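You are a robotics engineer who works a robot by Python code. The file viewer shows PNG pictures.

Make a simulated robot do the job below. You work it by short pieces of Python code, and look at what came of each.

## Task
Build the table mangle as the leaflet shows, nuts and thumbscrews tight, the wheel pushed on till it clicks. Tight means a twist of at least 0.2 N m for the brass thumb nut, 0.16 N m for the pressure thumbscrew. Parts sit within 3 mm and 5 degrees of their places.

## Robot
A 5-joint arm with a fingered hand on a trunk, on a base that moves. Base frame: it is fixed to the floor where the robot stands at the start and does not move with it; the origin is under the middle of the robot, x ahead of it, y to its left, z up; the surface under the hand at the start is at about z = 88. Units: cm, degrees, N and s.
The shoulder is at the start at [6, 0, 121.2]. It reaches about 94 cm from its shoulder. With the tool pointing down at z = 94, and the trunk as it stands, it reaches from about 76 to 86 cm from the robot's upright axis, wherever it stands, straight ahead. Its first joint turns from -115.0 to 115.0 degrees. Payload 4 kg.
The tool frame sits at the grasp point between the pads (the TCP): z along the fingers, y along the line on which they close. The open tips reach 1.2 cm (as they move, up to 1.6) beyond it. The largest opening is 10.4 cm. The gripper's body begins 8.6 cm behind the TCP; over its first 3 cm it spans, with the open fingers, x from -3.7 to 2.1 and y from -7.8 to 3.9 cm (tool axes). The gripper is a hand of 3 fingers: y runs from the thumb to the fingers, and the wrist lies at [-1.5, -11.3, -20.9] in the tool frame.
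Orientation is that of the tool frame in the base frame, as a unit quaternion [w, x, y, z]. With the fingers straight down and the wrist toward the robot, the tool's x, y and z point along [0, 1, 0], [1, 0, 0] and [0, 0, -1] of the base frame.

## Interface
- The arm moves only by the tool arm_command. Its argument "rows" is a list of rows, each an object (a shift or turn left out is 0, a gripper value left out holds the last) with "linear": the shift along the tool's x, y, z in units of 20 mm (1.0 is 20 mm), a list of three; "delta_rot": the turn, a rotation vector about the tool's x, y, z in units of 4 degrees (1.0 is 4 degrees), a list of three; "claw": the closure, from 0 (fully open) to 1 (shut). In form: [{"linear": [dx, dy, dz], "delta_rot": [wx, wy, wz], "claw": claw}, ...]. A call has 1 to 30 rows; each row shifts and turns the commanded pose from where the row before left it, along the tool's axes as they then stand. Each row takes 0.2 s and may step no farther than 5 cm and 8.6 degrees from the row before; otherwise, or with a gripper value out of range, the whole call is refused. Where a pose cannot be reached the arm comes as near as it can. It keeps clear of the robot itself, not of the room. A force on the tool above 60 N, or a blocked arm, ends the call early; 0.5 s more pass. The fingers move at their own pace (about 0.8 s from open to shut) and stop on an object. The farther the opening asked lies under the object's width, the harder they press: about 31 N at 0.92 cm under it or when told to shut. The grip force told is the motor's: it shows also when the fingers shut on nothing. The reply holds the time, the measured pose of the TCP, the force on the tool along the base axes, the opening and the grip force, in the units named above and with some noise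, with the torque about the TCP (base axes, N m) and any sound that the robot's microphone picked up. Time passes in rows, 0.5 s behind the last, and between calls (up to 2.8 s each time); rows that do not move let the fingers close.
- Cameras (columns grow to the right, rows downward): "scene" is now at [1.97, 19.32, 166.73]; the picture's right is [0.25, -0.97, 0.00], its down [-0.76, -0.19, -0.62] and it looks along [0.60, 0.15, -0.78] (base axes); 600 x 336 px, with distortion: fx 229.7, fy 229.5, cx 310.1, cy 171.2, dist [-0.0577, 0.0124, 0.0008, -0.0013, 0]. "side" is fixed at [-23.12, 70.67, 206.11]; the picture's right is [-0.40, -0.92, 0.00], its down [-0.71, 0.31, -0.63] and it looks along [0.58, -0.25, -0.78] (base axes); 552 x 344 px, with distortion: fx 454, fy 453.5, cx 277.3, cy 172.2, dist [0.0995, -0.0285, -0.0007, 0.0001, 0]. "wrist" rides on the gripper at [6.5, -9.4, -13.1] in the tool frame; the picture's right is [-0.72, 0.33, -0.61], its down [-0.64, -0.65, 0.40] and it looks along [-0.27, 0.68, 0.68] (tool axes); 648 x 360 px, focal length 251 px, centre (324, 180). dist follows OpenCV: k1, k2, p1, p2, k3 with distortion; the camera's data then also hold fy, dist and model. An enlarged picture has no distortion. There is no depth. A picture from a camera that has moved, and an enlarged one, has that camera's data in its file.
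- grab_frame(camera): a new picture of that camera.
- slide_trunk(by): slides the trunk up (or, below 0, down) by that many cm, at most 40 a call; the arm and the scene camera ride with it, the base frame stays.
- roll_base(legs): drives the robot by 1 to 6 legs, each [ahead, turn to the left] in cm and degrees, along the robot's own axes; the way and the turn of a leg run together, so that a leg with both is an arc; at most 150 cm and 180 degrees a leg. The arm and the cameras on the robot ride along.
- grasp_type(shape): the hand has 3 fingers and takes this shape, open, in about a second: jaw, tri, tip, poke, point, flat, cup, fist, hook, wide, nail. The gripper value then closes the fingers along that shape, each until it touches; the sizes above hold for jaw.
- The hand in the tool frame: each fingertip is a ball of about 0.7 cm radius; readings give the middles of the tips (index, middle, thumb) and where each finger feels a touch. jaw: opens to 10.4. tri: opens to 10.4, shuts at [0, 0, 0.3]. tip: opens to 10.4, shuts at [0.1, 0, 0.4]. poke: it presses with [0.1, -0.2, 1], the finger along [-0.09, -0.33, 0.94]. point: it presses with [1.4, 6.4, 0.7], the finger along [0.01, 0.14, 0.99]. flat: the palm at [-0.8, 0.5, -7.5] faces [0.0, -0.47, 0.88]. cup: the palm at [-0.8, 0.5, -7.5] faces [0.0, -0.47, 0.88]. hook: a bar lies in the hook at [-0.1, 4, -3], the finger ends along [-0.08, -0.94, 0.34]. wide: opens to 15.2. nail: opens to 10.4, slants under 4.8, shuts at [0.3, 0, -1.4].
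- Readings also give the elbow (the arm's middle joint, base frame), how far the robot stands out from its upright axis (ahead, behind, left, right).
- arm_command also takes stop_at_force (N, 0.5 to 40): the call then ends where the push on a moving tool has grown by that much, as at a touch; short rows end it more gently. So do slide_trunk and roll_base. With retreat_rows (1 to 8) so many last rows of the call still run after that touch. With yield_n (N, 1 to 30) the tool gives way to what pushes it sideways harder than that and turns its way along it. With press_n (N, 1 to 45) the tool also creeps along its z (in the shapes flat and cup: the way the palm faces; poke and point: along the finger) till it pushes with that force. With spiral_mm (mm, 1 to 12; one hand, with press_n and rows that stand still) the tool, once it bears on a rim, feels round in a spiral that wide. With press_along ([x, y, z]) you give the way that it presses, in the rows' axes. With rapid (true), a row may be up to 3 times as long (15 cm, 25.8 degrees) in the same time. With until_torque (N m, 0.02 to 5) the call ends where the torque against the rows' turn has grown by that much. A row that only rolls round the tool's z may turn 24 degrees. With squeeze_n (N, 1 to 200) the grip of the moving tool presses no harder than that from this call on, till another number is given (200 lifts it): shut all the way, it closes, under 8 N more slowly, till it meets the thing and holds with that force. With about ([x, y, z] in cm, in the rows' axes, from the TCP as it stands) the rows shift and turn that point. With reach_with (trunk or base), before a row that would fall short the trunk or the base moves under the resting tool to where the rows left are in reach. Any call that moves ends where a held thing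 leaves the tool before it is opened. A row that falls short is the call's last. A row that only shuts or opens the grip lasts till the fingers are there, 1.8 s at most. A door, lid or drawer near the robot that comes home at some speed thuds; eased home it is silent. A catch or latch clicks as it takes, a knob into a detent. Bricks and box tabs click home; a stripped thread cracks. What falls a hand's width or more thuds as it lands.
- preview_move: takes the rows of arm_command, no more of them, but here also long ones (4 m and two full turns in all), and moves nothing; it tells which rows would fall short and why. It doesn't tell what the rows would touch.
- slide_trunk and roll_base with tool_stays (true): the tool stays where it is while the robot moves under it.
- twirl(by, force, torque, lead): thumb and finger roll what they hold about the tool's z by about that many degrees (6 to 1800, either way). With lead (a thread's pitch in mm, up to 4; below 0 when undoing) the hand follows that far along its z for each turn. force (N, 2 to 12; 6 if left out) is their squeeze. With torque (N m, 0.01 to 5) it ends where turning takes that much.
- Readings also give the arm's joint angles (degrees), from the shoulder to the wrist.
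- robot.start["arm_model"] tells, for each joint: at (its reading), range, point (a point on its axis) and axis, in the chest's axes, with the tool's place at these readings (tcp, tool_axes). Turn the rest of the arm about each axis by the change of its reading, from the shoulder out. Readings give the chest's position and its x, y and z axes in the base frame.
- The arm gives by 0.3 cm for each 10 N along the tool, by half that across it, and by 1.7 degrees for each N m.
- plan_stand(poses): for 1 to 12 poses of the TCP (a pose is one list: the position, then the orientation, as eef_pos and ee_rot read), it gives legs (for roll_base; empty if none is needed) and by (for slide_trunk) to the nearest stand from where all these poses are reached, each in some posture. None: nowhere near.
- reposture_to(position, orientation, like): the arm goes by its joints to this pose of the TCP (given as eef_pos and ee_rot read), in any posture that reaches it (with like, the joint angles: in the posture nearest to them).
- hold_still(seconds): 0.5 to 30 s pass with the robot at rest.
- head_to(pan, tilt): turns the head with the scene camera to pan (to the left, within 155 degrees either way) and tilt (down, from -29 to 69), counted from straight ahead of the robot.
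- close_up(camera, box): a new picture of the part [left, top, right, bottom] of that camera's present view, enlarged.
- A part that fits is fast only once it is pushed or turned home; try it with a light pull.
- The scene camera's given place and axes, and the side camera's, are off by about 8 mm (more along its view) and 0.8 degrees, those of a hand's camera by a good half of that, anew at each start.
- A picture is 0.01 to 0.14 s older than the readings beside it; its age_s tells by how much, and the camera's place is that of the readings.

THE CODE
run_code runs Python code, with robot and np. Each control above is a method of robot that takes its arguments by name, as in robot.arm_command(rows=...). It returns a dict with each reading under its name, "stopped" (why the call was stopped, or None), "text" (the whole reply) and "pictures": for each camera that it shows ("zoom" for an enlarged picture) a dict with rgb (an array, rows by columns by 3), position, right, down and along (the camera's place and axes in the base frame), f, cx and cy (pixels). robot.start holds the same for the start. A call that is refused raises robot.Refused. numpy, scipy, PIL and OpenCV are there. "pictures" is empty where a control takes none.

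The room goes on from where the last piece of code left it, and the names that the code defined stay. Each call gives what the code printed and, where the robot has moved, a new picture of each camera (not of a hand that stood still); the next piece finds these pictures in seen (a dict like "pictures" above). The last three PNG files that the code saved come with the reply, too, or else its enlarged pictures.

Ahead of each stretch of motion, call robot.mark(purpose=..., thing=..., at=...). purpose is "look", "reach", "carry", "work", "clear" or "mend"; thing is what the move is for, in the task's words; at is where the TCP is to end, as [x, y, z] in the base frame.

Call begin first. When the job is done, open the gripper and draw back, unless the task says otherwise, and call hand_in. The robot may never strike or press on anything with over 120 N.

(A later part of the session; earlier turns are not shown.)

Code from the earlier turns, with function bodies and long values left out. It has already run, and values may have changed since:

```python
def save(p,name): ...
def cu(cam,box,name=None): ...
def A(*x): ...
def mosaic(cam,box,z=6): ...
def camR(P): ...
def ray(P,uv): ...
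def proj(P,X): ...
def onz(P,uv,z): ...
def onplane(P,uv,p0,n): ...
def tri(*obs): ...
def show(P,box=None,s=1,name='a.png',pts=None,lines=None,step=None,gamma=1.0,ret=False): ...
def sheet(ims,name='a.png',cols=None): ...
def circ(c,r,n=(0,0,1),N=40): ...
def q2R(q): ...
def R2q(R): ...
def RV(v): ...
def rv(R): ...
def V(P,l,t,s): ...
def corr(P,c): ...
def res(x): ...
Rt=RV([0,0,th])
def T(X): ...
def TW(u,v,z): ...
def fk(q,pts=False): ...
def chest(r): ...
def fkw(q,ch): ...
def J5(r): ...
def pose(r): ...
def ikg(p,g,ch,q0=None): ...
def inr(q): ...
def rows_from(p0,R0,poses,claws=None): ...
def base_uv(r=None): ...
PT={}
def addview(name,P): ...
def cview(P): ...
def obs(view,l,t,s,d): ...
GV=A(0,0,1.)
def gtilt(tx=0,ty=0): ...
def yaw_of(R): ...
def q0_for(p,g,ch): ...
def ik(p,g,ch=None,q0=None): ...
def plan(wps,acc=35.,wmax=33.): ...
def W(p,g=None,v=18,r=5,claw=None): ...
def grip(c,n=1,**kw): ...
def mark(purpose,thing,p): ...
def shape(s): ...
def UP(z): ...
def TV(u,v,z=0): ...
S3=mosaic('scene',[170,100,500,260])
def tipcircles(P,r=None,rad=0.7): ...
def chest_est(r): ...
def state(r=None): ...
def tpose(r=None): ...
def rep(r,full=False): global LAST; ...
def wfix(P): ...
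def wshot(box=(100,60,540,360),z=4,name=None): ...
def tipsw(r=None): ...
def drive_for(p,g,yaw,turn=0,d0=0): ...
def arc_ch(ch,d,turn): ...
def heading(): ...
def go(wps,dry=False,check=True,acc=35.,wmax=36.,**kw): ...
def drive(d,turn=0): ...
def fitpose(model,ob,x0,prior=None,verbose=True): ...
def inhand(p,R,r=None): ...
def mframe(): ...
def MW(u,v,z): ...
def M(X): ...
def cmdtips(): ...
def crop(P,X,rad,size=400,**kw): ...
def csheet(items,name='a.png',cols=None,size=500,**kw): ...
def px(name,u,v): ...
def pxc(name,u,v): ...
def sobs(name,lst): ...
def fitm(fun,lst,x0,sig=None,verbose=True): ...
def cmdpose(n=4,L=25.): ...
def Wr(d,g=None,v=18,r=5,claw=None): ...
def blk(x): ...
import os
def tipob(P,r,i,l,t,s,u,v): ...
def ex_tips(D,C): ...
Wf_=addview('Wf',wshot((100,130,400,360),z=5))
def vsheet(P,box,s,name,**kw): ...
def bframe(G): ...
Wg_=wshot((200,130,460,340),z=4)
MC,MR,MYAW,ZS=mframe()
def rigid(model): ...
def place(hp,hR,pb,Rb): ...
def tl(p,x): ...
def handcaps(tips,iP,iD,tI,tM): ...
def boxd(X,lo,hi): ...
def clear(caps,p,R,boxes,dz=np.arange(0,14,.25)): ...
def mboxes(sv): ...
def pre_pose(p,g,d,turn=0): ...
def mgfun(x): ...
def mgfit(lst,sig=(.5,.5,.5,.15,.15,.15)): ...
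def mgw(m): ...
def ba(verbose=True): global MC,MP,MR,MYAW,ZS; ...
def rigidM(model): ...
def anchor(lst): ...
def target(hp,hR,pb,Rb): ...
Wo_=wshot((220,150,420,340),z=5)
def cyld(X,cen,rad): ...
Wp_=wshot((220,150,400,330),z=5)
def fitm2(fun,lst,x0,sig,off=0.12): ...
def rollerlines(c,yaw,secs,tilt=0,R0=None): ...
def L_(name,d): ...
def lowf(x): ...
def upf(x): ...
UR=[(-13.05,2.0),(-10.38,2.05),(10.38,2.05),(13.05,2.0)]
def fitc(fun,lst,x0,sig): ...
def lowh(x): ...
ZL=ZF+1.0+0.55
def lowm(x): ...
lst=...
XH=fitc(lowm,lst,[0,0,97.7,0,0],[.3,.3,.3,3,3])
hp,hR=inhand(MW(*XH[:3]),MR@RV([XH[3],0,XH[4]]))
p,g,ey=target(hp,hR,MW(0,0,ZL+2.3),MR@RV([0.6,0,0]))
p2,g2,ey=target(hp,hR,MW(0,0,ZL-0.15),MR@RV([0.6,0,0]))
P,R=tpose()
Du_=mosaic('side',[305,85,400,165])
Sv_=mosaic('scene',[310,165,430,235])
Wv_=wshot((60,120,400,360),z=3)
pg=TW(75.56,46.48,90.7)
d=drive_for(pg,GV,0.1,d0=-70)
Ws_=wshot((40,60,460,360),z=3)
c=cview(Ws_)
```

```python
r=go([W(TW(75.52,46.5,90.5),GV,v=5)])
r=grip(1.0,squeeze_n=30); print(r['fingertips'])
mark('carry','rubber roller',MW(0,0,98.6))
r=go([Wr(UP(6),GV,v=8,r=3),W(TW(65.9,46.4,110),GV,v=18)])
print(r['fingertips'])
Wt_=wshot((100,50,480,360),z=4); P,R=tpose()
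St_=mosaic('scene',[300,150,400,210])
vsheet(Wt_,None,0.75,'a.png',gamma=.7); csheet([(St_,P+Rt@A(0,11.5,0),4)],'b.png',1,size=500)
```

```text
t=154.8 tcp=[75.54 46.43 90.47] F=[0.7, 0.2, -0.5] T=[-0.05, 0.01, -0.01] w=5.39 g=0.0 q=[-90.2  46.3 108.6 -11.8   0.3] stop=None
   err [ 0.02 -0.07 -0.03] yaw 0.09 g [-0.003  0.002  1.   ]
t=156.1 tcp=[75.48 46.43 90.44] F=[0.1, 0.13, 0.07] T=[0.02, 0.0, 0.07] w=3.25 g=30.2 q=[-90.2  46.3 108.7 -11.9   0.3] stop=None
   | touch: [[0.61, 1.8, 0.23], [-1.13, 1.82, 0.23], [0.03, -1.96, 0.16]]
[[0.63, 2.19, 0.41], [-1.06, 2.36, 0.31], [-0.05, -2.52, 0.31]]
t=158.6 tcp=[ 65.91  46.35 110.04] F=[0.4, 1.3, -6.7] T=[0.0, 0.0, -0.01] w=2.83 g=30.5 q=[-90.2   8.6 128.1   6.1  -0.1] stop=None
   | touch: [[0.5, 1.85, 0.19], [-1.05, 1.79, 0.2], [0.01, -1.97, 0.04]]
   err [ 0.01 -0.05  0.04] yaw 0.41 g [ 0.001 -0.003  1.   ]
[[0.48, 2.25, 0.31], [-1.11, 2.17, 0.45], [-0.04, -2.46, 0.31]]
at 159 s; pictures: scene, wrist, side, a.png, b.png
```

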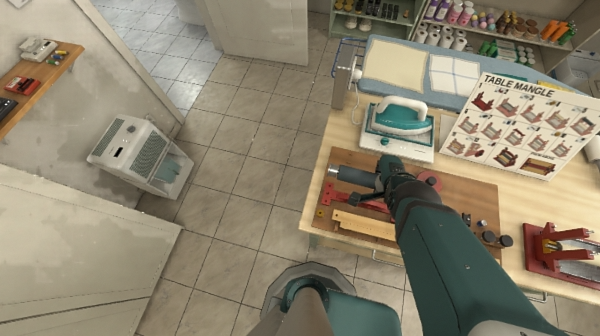

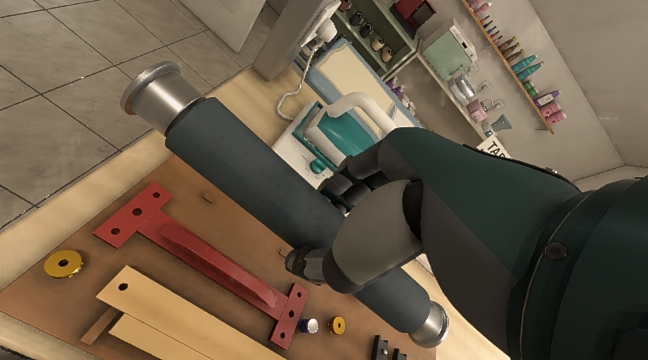

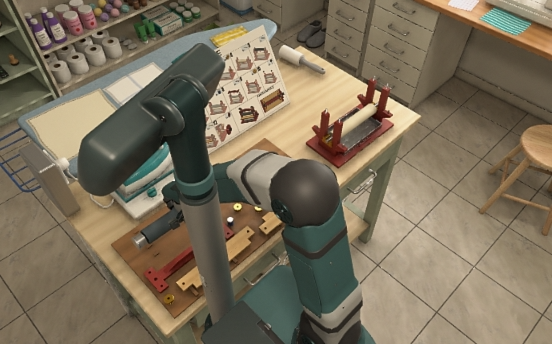

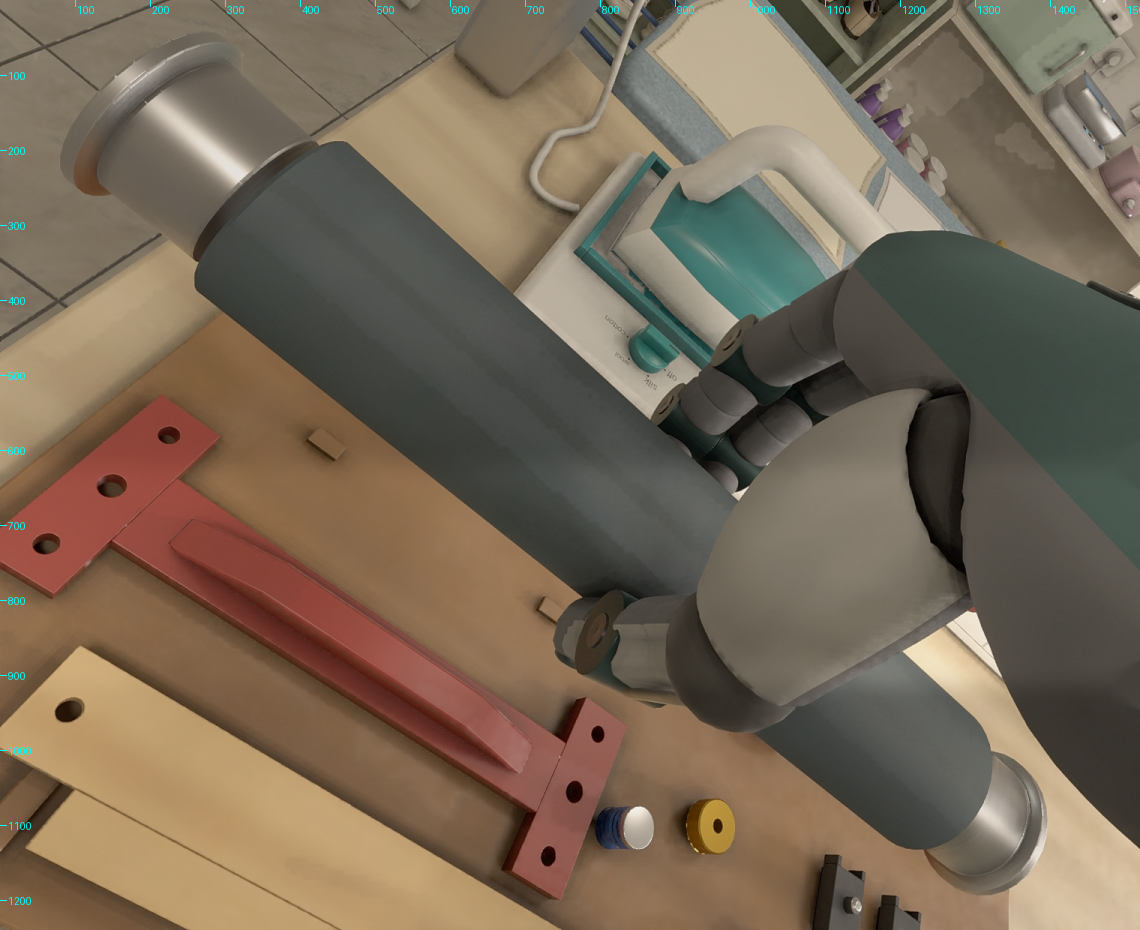

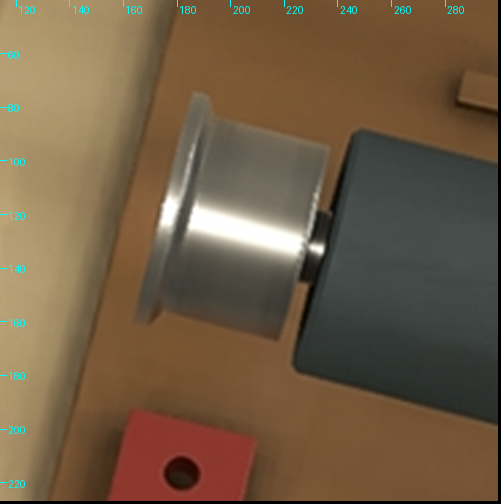

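```python
def uph(x):
    u,v,z,tilt,yaw,h,r,a,rf,rj,tf=x; c=TW(u,v,z); ax=Rt@RV([tilt,0,yaw])@A(0,1,0)
    return {'R':(c-ax*h,r-.05,ax),'L':(c+ax*h,r-.05,ax),'fR':(c-ax*a,rf,ax),'fL':(c+ax*a,rf,ax),'iL':(c+ax*(a-tf),rf,ax),'cy':(c,r,ax),'cyj':(c,rj,ax)}
lst=L_('a.png',{'L':[(195,275),(232,218),(280,170),(325,142)],'R':[(992,760),(981,810),(950,840),(920,850)],'fL':[(60,160),(88,103),(150,50),(205,32)],'fR':[(1047,815),(1032,866),(990,894)],
 'cy':[(215,304),(400,450),(560,578),(790,759),(880,831),(370,162),(500,281),(640,406),(930,670)],'cyj':[(130,212),(180,247),(260,90),(295,124)]})+L_('b.png',{'L':[(355,131),(294,367),(325,245)],'fL':[(194,94),(136,319),(163,205)],'iL':[(210,98),(151,324)],'cy':[(480,159),(480,421)],'cyj':[(270,132),(230,328)]})
XH=fitc(uph,lst,[65.9,46.3,110.4,0,0,10.4,2.03,13.05,1.95,1.62,.3],[.3,.3,.3,3,3,.1,.03,.1,.1,.1,.1])
hp,hR=inhand(TW(*XH[:3]),Rt@RV([XH[3],0,XH[4]])); print(hp)
for f in ('a.png','b.png'): os.remove(f)
ph,gh,yw=place(hp,hR,MW(0,0,110),MR); d=drive_for(ph,gh,yw,d0=70); print(gh,yw,d)
```

```text
fit [ 65.88  46.27 110.55   1.21  -0.29  10.44   2.    13.06   1.87   1.59   0.27] res [1.  0.5 0.8 0.2 1.4 0.6 0.2 2.5 0.8 0.1 0.1 0.4 1.1 1.1 1.6 0.7 1.1 0.3 1.2 0.7 0.3 0.4 1.5 2.6 2.2 0.7 0.2 1.1 0.2 0.  0.7 0.  0.1 0.2 0.1 0.1 0.2
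 0.  0.2 0.2]
[-0.085 -0.039 -0.503]
[ 0.022 -0.003  1.   ] -0.3478577330027284 (68.36, array([-87.8,   8.9, 128.8,   5.1,  -2.1]), np.float64(0.0), array([ 18.85, -17.78, 121.2 ]))
at 159 s; pictures: none, as the robot has not moved
```

```python
r=drive(d[0],0)
p,g,ey=target(hp,hR,MW(0,0,109.6),MR); print(ey)
p2,g2,ey=target(hp,hR,MW(0,0,106.3),MR)
r=go([W(p,g,v=6,r=0.5),W(p2,g2,v=4)])
Wu_=wshot((90,40,480,360),z=4); Su_=mosaic('scene',[310,160,420,225]); Du_=mosaic('side',[305,70,405,150])
vsheet(Wu_,None,0.75,'a.png',gamma=.7); csheet([(Su_,MW(0,11,105),5),(Du_,MW(0,11,105),5)],'b.png',2,size=550)
```

```text
t=162.4 tcp=[ 66.05 -21.9  110.05] F=[-0.3, 0.3, -5.4] T=[0.01, 0.0, 0.02] w=2.76 g=30.2 q=[-90.2   8.6 128.1   6.1  -0.1] stop=None
   | touch: [[0.6, 1.81, 0.18], [-1.11, 1.74, 0.16], [0.06, -1.93, 0.13]]
   base [ 18.84 -17.6  121.2 ] -89.94
-0.27
t=164.3 tcp=[ 65.86 -24.08 105.7 ] F=[-0.1, -1.2, -5.6] T=[-0.02, -0.02, -0.01] w=2.76 g=30.4 q=[-87.7  14.1 129.9  -0.9  -2.3] stop=None
   | touch: [[0.63, 1.8, 0.23], [-1.09, 1.74, 0.22], [0.07, -1.95, 0.16]]
   err [ 0.06 -0.01 -0.09] yaw -0.41 g [0.024 0.003 1.   ]
at 164 s; pictures: scene, wrist, side, a.png, b.png
```

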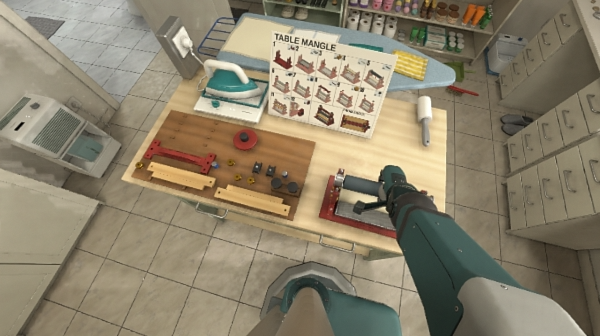

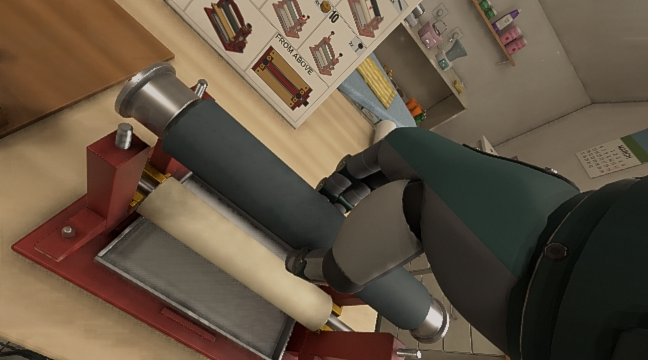

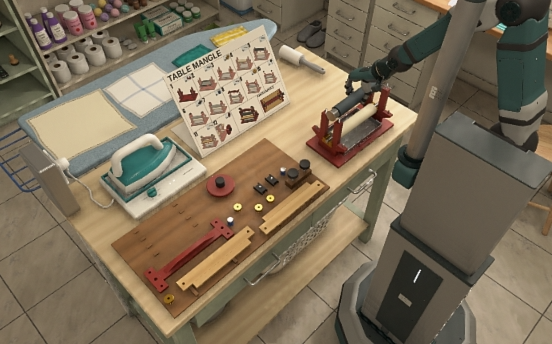

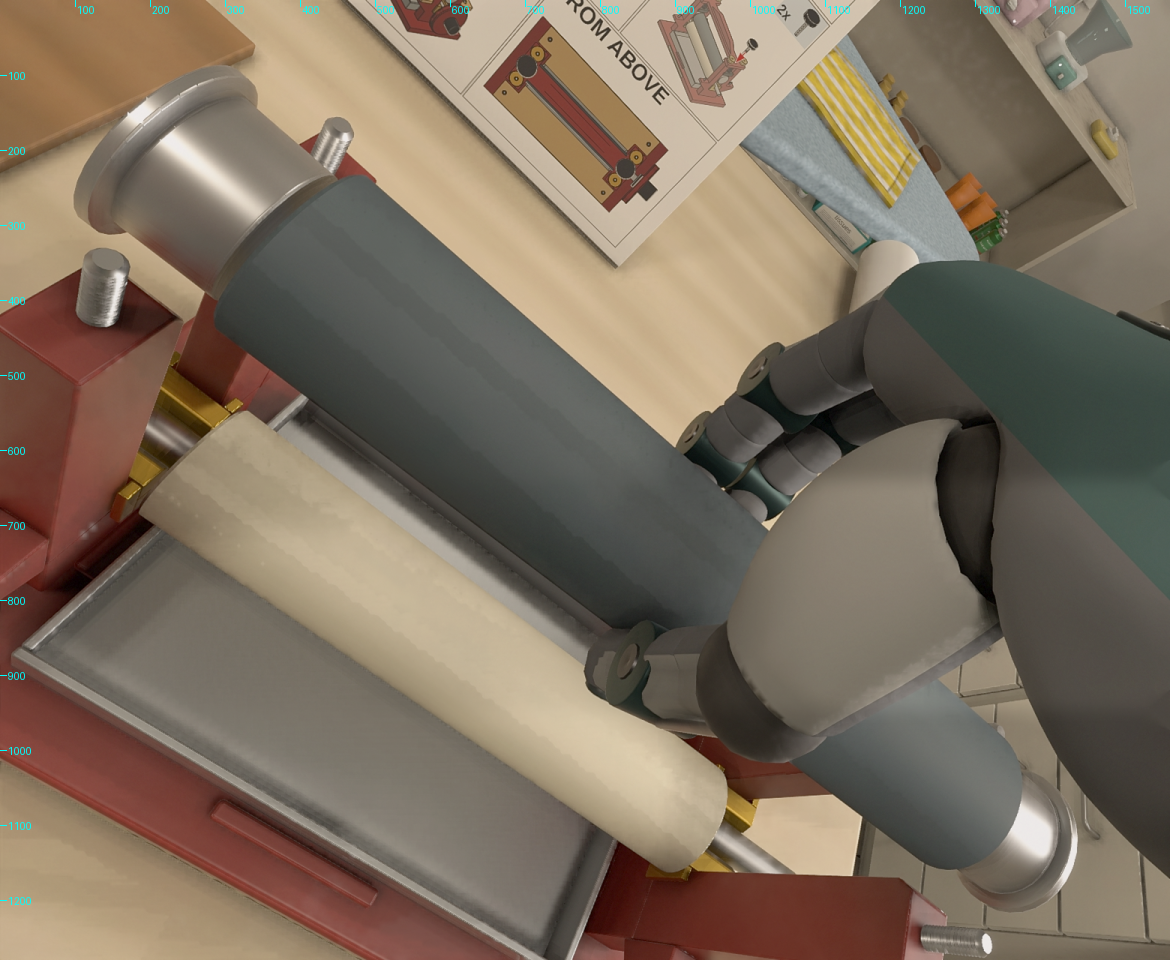

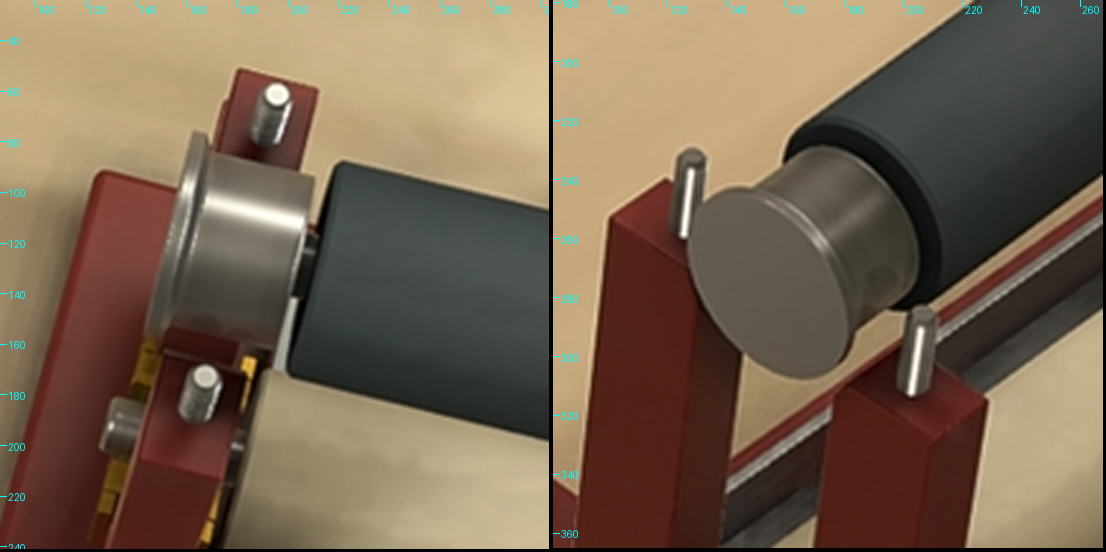

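```python
anchor([('a.png',)+x for x in [('sLN',105,263),('sLF',339,126),('sRN',986,942),('oLNr',76,385),('bLNr',47,537)]]+[('b.png',)+x for x in [('sLN',205,377),('sLF',277,95),('oLNl',141,458),('oLFl',237,69),('sLN',924,311),('sLF',693,154),('oLNl',932,440),('oLNr',987,400)]])
def upm(x):
    u,v,z,tilt,yaw=x; h,r,a,rf,rj,tf=10.44,2.0,13.06,1.87,1.59,.27; c=MW(u,v,z); ax=MR@RV([tilt,0,yaw])@A(0,1,0)
    return {'R':(c-ax*h,r-.05,ax),'L':(c+ax*h,r-.05,ax),'fR':(c-ax*a,rf,ax),'fL':(c+ax*a,rf,ax),'iL':(c+ax*(a-tf),rf,ax),'cy':(c,r,ax),'cyj':(c,rj,ax)}
lst=L_('a.png',{'L':[(215,315),(252,256),(300,205),(345,177)],'R':[(1022,780),(1011,828),(980,859),(950,869)],'fL':[(74,200),(104,140),(165,84),(220,65)],'fR':[(1077,835),(1062,886),(1020,912)],
 'cy':[(240,347),(400,472),(600,624),(820,782),(910,853),(390,195),(500,293),(660,433),(960,697)],'cyj':[(150,251),(200,286),(280,127)]})+L_('b.png',{'L':[(338,163),(288,369)],'fL':[(192,133),(166,230),(688,245),(735,345),(805,378),(848,325),(740,189)],'iL':[(207,136)],'cy':[(540,208),(540,438)],'cyj':[(270,165)]})
XH=fitc(upm,lst,[0,0,106.2,0,0],[.3,.3,.3,3,3])
hp,hR=inhand(MW(*XH[:3]),MR@RV([XH[3],0,XH[4]]))
ZU=ZL+4.02
print(target(hp,hR,MW(0,0,ZU),MR))
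for f in ('a.png','b.png'): os.remove(f)
```

```text
anchor wrist shift(M) [ 0.03 -0.03  0.04] [-0.03  0.02  0.03] res [ 0.3 -1.1  0.  -0.1 -0.5  0.5 -0.1  0.1  0.4  0.9]
anchor scene shift(M) [-0.01 -0.    0.  ] [-0.    0.    0.01] res [ 0.3  0.   0.1  0.2 -1.   0.1  0.7 -0.4]
anchor side shift(M) [-0.01  0.   -0.  ] [-0.01  0.    0.  ] res [-0.4  0.6 -0.1  0.5  0.  -0.1  0.7 -0.5]
fit [  0.07  -0.02 106.24  -0.11   1.2 ] res [1.6 1.1 0.9 0.4 0.2 0.6 1.8 0.4 0.5 0.9 0.6 0.7 0.4 0.6 1.1 0.1 2.5 3.5 2.2 0.1 0.5 0.2 0.3 0.4 1.  0.9 0.8 0.  0.1 0.6 1.1 0.3 1.1 0.9 0.5 0.8 0.5
 0.6 0.1 0. ]
(array([70.053,  0.038, 98.024]), array([0.022, 0.003, 1.   ]), np.float64(1.06))
at 164 s; pictures: none, as the robot has not moved
```

```python
Rb=MR@RV([0.9,0,0])
p,g,ey=target(hp,hR,MW(0,0,105.7),Rb); p2,g2,ey2=target(hp,hR,MW(0,0,103),Rb); p3,g3,ey3=target(hp,hR,MW(0,0,ZU-0.15),MR@RV([0.4,0,0])); print(ey,ey3)
r=go([W(p,g,v=1.5,r=0.1),W(p2,g2,v=2,r=0.3),W(p3,g3,v=2.5)],stop_at_force=9)
P,R=tpose(); print(M(P+R@hp),ZU)
Du_=mosaic('side',[305,85,400,165]); csheet([(Du_,MW(0,11,98),6)],'b.png',1,size=550)
```

```text
-0.24 0.48
t=168.8 tcp=[ 65.83 -24.16  97.95] F=[-0.6, 0.9, -4.1] T=[-0.02, 0.0, 0.0] w=2.71 g=30.1 q=[-87.5  26.1 130.6 -13.5  -1.2] stop=None
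   | touch: [[0.67, 1.63, 0.24], [-1.06, 1.77, 0.18], [0.0, -1.9, 0.12]]
   err [ 0.04 -0.11  0.08] yaw -1.49 g [0.013 0.004 1.   ]
[ 0.04 -0.11 98.48] 98.55756319923091
at 169 s; pictures: scene, wrist, side, b.png
```

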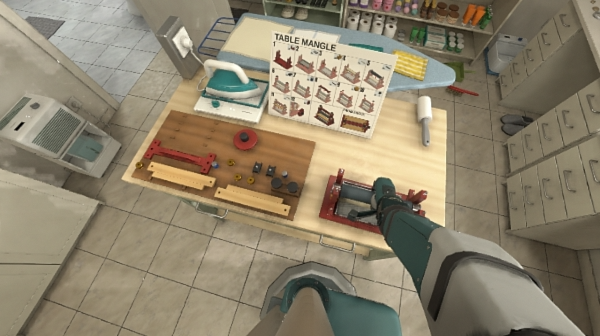

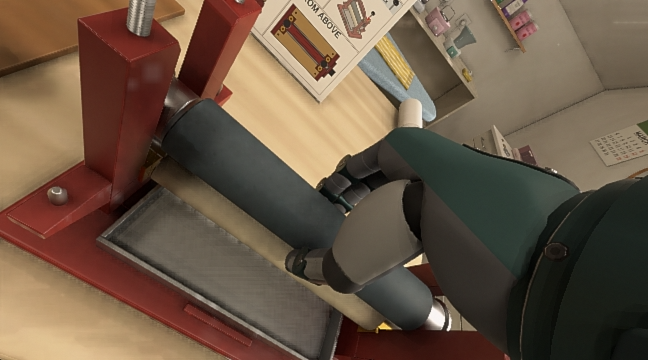

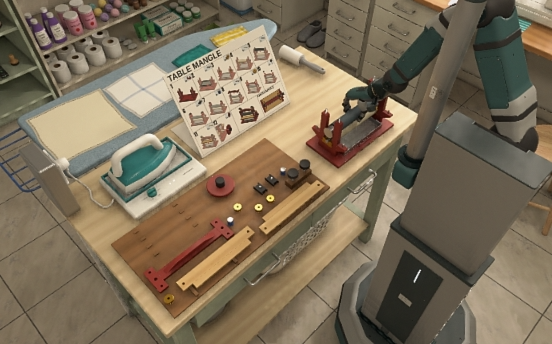

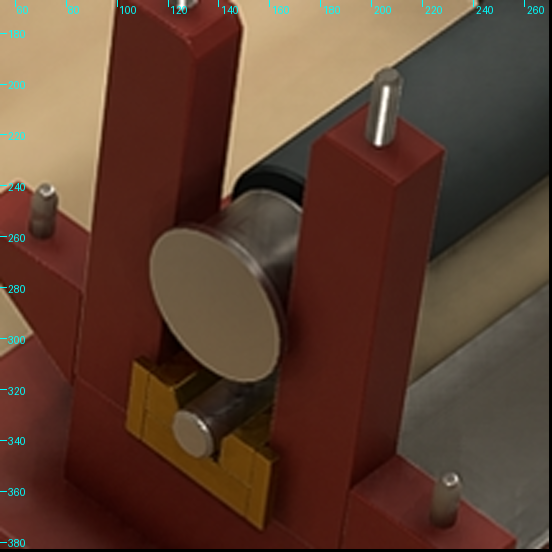

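```python
mark('clear','rubber roller',MW(0,0,110))
r=grip(0.48)
r=go([Wr(UP(5),GV,v=10,r=3),W(MW(0,2,109.5),GV,v=18)])
Wv_=wshot((60,120,460,360),z=3); vsheet(Wv_,None,0.9,'a.png',gamma=.8)
Sk2=addview('Sk2',mosaic('scene',[215,150,315,205])); Dk2=addview('Dk2',mosaic('side',[215,160,307,230]))
csheet([(Sk2,TW(69.6,13.8,89.8),6),(Dk2,TW(69.6,13.8,89.8),6),(S3,TW(69.6,13.8,89.8),6),(Wg_,TW(69.6,16.4,89.8),3)],'b.png',2,size=550,gamma=.55)
```

```text
t=170.0 tcp=[ 65.83 -24.16  97.89] F=[0.46, -0.04, -1.05] T=[0.02, 0.01, 0.02] w=5.47 g=0.1 q=[-87.5  26.2 130.6 -13.6  -1.2] stop=None
t=172.3 tcp=[ 65.89 -22.19 109.62] F=[0.6, 0.0, -0.2] T=[0.03, 0.01, 0.0] w=5.41 g=0.1 q=[-89.8   8.9 128.7   5.1  -0.1] stop=None
   err [ 0.09 -0.06  0.12] yaw -0.07 g [ 0.001 -0.005  1.   ]
at 172 s; pictures: scene, wrist, side, a.png, b.png
```

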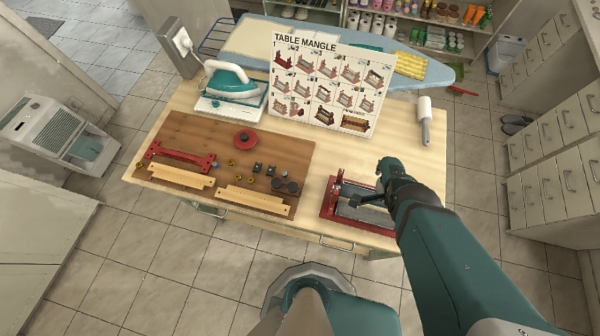

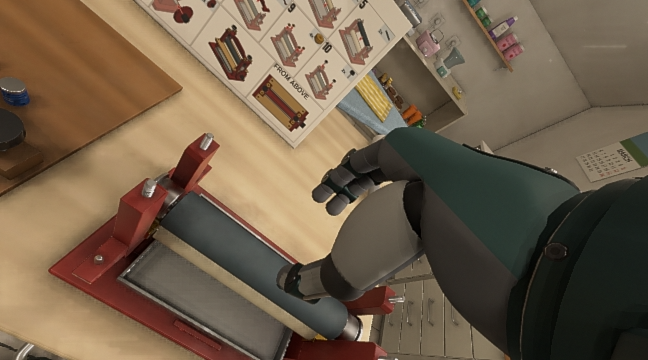

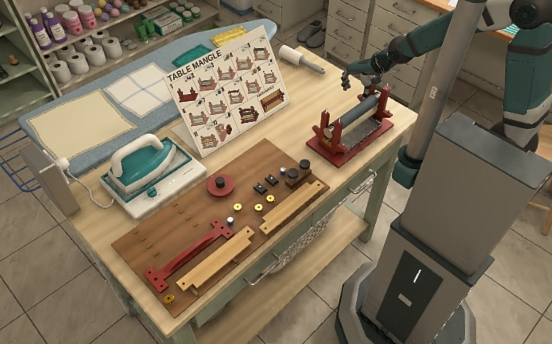

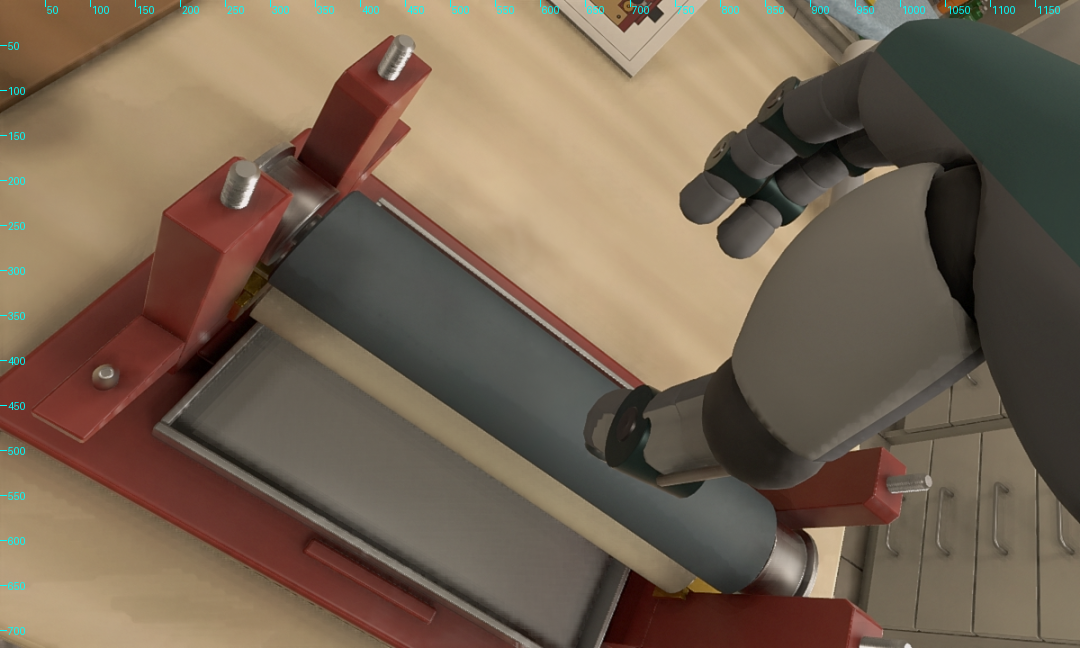

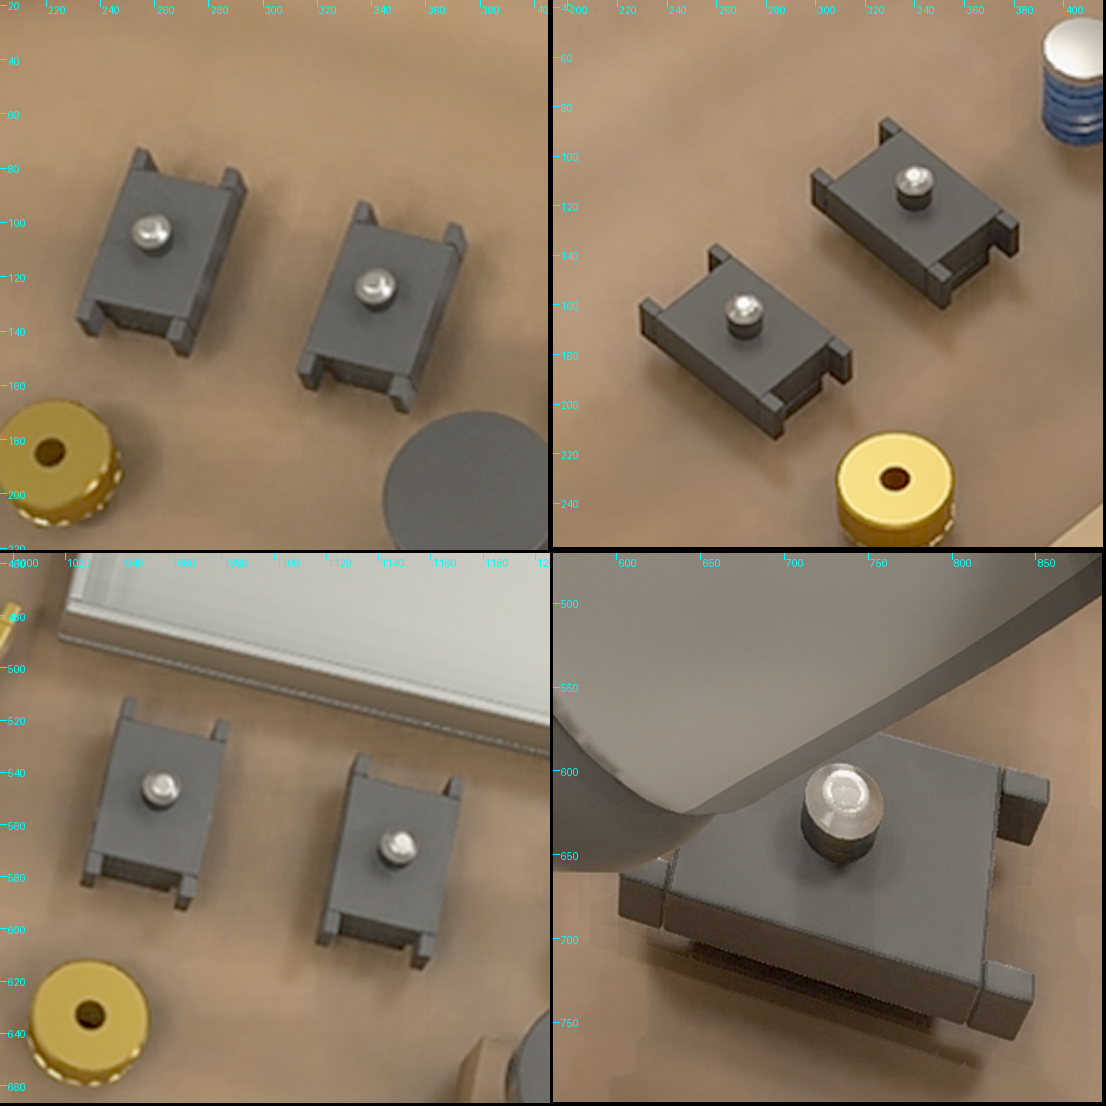

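```python
l1=L_('b.png',{'LF':[(135,148),(641,301),(123,697)],'RF':[(237,170),(717,243),(230,721)],'LN':[(79,315),(775,407),(83,867)],'RN':[(177,338),(851,351),(191,891),(1049,781)],'RNb':[(190,356),(850,377),(1031,845)],'LNb':[(777,438),(1015,1040)],'LFb':[(641,332),(620,915)],'P':[(150,229),(745,305),(162,785),(843,793)]})+L_('b.png',{'LN':(1034,1003),'LF':(620,871)})
l2=L_('b.png',{'LF':[(357,200),(812,172),(356,753)],'RF':[(461,224),(887,116),(463,778)],'LN':[(299,369),(942,276),(319,925)],'RN':[(402,394),(1019,222),(431,950)],'RNb':[(412,412),(1018,249)],'LNb':[(944,309)],'LFb':[(812,202)],'P':[(374,284),(915,175),(401,843)]})
def kblk(x):
    D=blk(x[:7]); D['P']=TW(x[0],x[1],x[7]); return D
K1=fitm(kblk,l1,[69.6,16.4,0,90,4.2,2.37,89.2,90.95]); K2=fitm(kblk,l2,[69.6,11.2,0,90,4.2,2.37,89.2,90.95])
c=TW(K1[0],K1[1],0)
L=[circ(c+UP(z),rr) for z,rr in ((K1[7],.17),(K1[7]-.3,.38),(K1[3]+.02,.3))]
csheet([(Wg_,TW(69.6,16.4,90.2),2.6),(Wf_,TW(69.6,16.4,90.2),2.6),(Wo_,TW(69.6,16.4,90),3.5),(Wp_,TW(69.6,11.4,90),3.5)],'a.png',2,size=550,gamma=.5,lines=L); os.remove('b.png')
```

```text
fit [69.52 16.48  0.45 90.25  4.17  2.37 89.12 90.92] res [ -0.2  -0.5  -2.3   2.3   0.   -0.4  -0.2   0.4  -0.8   1.5  -0.4   0.1  -3.8  -0.   -2.9   3.8   0.4   1.3  -1.7   0.8  -1.4   1.7   0.4   2.2
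   0.2  -3.5  -2.5   1.6  -0.8   3.7  -0.3 -10.5  -3.2   3.9  -0.9  -1.7  -1.6   2.5  -0.2  -1.5  -1.3   0.2  -1.9   2.7  -0.3   0.    0.9  -0.8
  -0.3  -2.7   0.5  -1.1]
fit [69.54 11.27  0.63 90.38  4.1   2.34 89.32 91.08] res [ 0.4  0.2 -0.3  0.6  0.5 -0.2 -0.2  0.3  0.2 -0.1  0.2 -0.2 -0.5 -0.2 -0.   0.8  1.8  0.7 -0.1 -0.1 -0.2 -1.1  0.5  1.1 -1.   0.   0.  -0.  -0.7
 -0.3  0.1  0.6  0.2 -0.4 -0.3  0.4 -0.2 -0.6]
at 172 s; pictures: a.png
```

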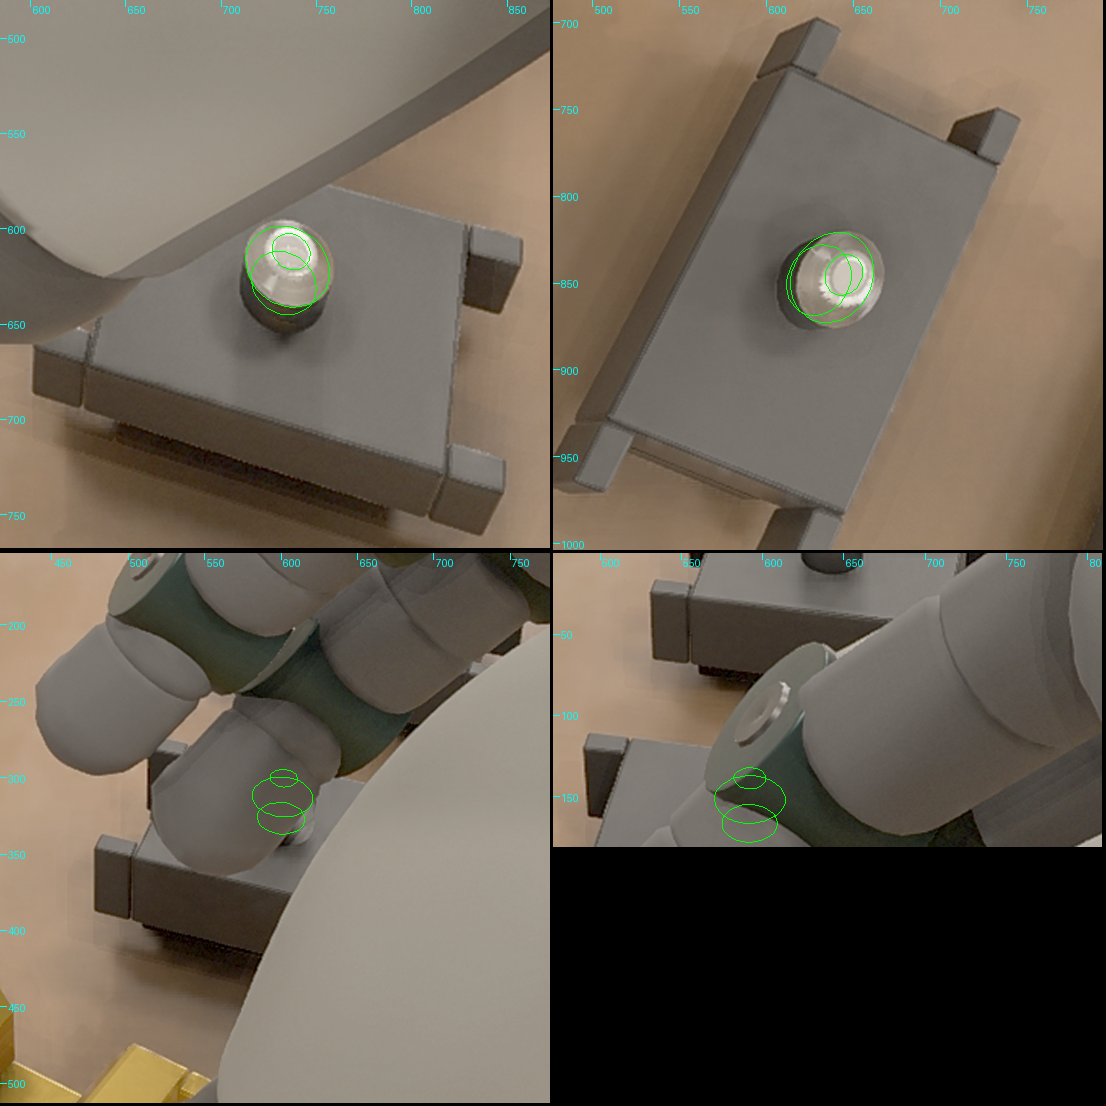

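```python
pg=TW(69.55,11.25,90.2)
mark('reach','black pressure block',pg)
r=shape('tip')
d=drive_for(pg,GV,-1.0,d0=-35); print(d); r=drive(d[0],0)
r=go([W(pg+UP(9),GV,v=20,r=4,claw=0.52),W(pg+UP(2.8),GV,v=12,claw=0.55)])
print(r['fingertips'])
Wc2=wshot((180,170,400,360),z=4); c=cview(Wc2); B=blk(K2[:7])
vsheet(Wc2,None,1,'a.png',gamma=.7,lines=tipcircles(c)+[[B['LF'],B['RF'],B['RN'],B['LN'],B['LF']]],pts=list(PT.values()))
```

```text
t=173.2 tcp=[ 65.87 -22.19 109.53] F=[0.0, -0.2, -0.3] T=[0.0, 0.03, -0.01] w=9.24 g=0.1 q=[-89.8   9.  128.7   5.1   0. ] stop=None
   tips [[-0.06, 5.71, 0.27], [-0.98, -0.44, -4.19], [-0.06, -5.93, 0.26]]
(-34.2, array([-89. ,  41.9, 121.1, -20. ,  -0. ]), np.float64(0.0), array([ 18.79,  16.63, 121.19]))
t=175.8 tcp=[ 65.7   12.24 109.58] F=[-0.2, 0.4, 0.5] T=[0.02, -0.01, 0.02] w=9.89 g=0.1 q=[-89.9   9.  128.6   5.2   0. ] stop=None
   base [ 18.61  16.7  121.19] -89.88
t=177.7 tcp=[69.44 11.04 93.14] F=[-0.3, -0.1, -0.6] T=[0.01, 0.0, -0.01] w=4.35 g=0.0 q=[-88.5  37.2 122.4 -16.8  -0.3] stop=None
   err [-0.11 -0.21  0.14] yaw -1.13 g [ 0.003 -0.003  1.   ]
[[0.0, 2.71, 0.41], [-0.91, -0.44, -4.78], [-0.05, -2.87, 0.2]]
at 178 s; pictures: scene, wrist, side, a.png
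```

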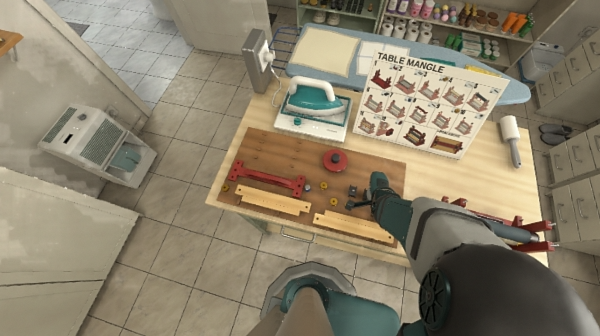

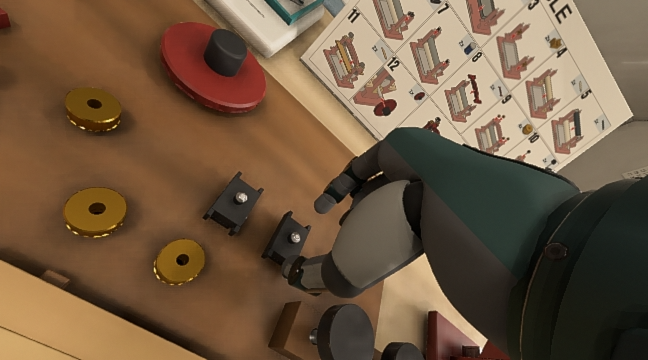

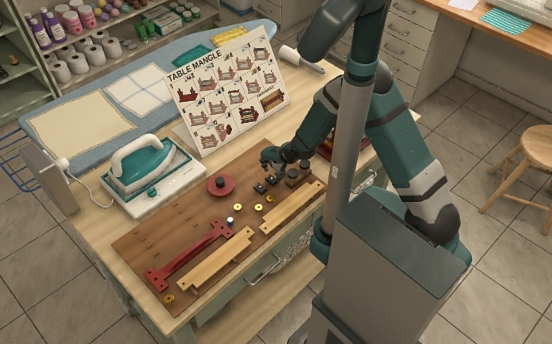

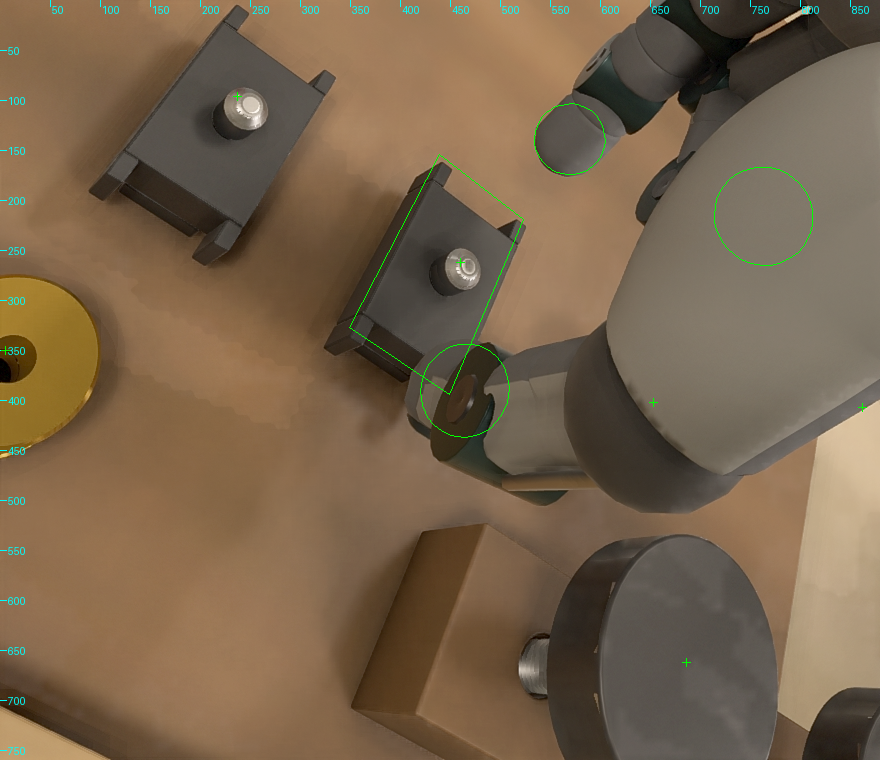

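```python
r=go([W(TW(69.55,11.2,90.25),GV,v=5)])
r=grip(0.9,squeeze_n=10); print(r['fingertips']); z0=tpose()[0][2]
ok='touch' in r['text']
if ok:
    mark('carry','black pressure block',TW(70,21.5,z0))
    r=go([Wr(UP(3.6),GV,v=8,r=2),W(TW(70,21.5,z0+3.6),GV,v=14,r=2),W(TW(70,21.5,z0-0.05),GV,v=5)])
    Wd2=wshot((200,170,400,340),z=4); vsheet(Wd2,None,0.8,'b.png',gamma=.7)
    mark('clear','black pressure block',TW(69,21.5,98))
    r=grip(0.58)
    r=go([Wr(UP(4),GV,v=10,r=2),W(TW(69,21.5,98),GV,v=16)])
    We2=addview('We2',wshot((130,170,400,360),z=5)); vsheet(We2,None,0.9,'a.png',gamma=.6,pts=list(PT.values()))
```

```text
t=178.8 tcp=[69.55 11.13 90.35] F=[0.1, 0.6, 0.0] T=[0.0, -0.01, 0.0] w=4.7 g=0.0 q=[-88.6  41.8 121.  -20.   -0.2] stop=None
   err [-0.   -0.07  0.1 ] yaw -1.11 g [ 0.002 -0.003  1.   ]
t=180.1 tcp=[69.51 11.13 90.4 ] F=[-0.07, 0.03, 0.04] T=[-0.03, -0.04, -0.01] w=2.4 g=9.7 q=[-88.6  41.7 121.1 -20.   -0.2] stop=None
   | touch: [[-0.04, 1.53, 0.38], -, [0.04, -1.75, 0.31]]
[[0.05, 1.95, 0.34], [-0.92, -0.44, -5.31], [-0.01, -2.18, 0.23]]
t=182.5 tcp=[69.94 21.39 90.36] F=[-0.3, -0.4, -0.7] T=[0.0, 0.01, 0.01] w=2.63 g=9.8 q=[-99.9  42.8 118.1 -18.   -0.1] stop=None
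   | touch: [[-0.03, 1.48, 0.46], -, [0.08, -1.71, 0.34]]
   err [-0.06 -0.11  0.02] yaw 10.11 g [ 0.001 -0.002  1.   ]
t=183.7 tcp=[69.96 21.4  90.44] F=[0.17, -0.28, -0.44] T=[0.02, 0.0, 0.0] w=4.48 g=0.0 q=[-99.9  42.7 118.1 -17.9  -0.1] stop=None
t=185.1 tcp=[68.94 21.43 98.01] F=[-0.3, -0.1, 0.6] T=[0.0, 0.0, -0.01] w=4.49 g=0.1 q=[-100.1   30.2  122.4   -9.8    0.1] stop=None
   err [-0.06 -0.07  0.01] yaw 10.15 g [-0.001 -0.003  1.   ]
at 185 s; pictures: scene, wrist, side, b.png, a.png
```

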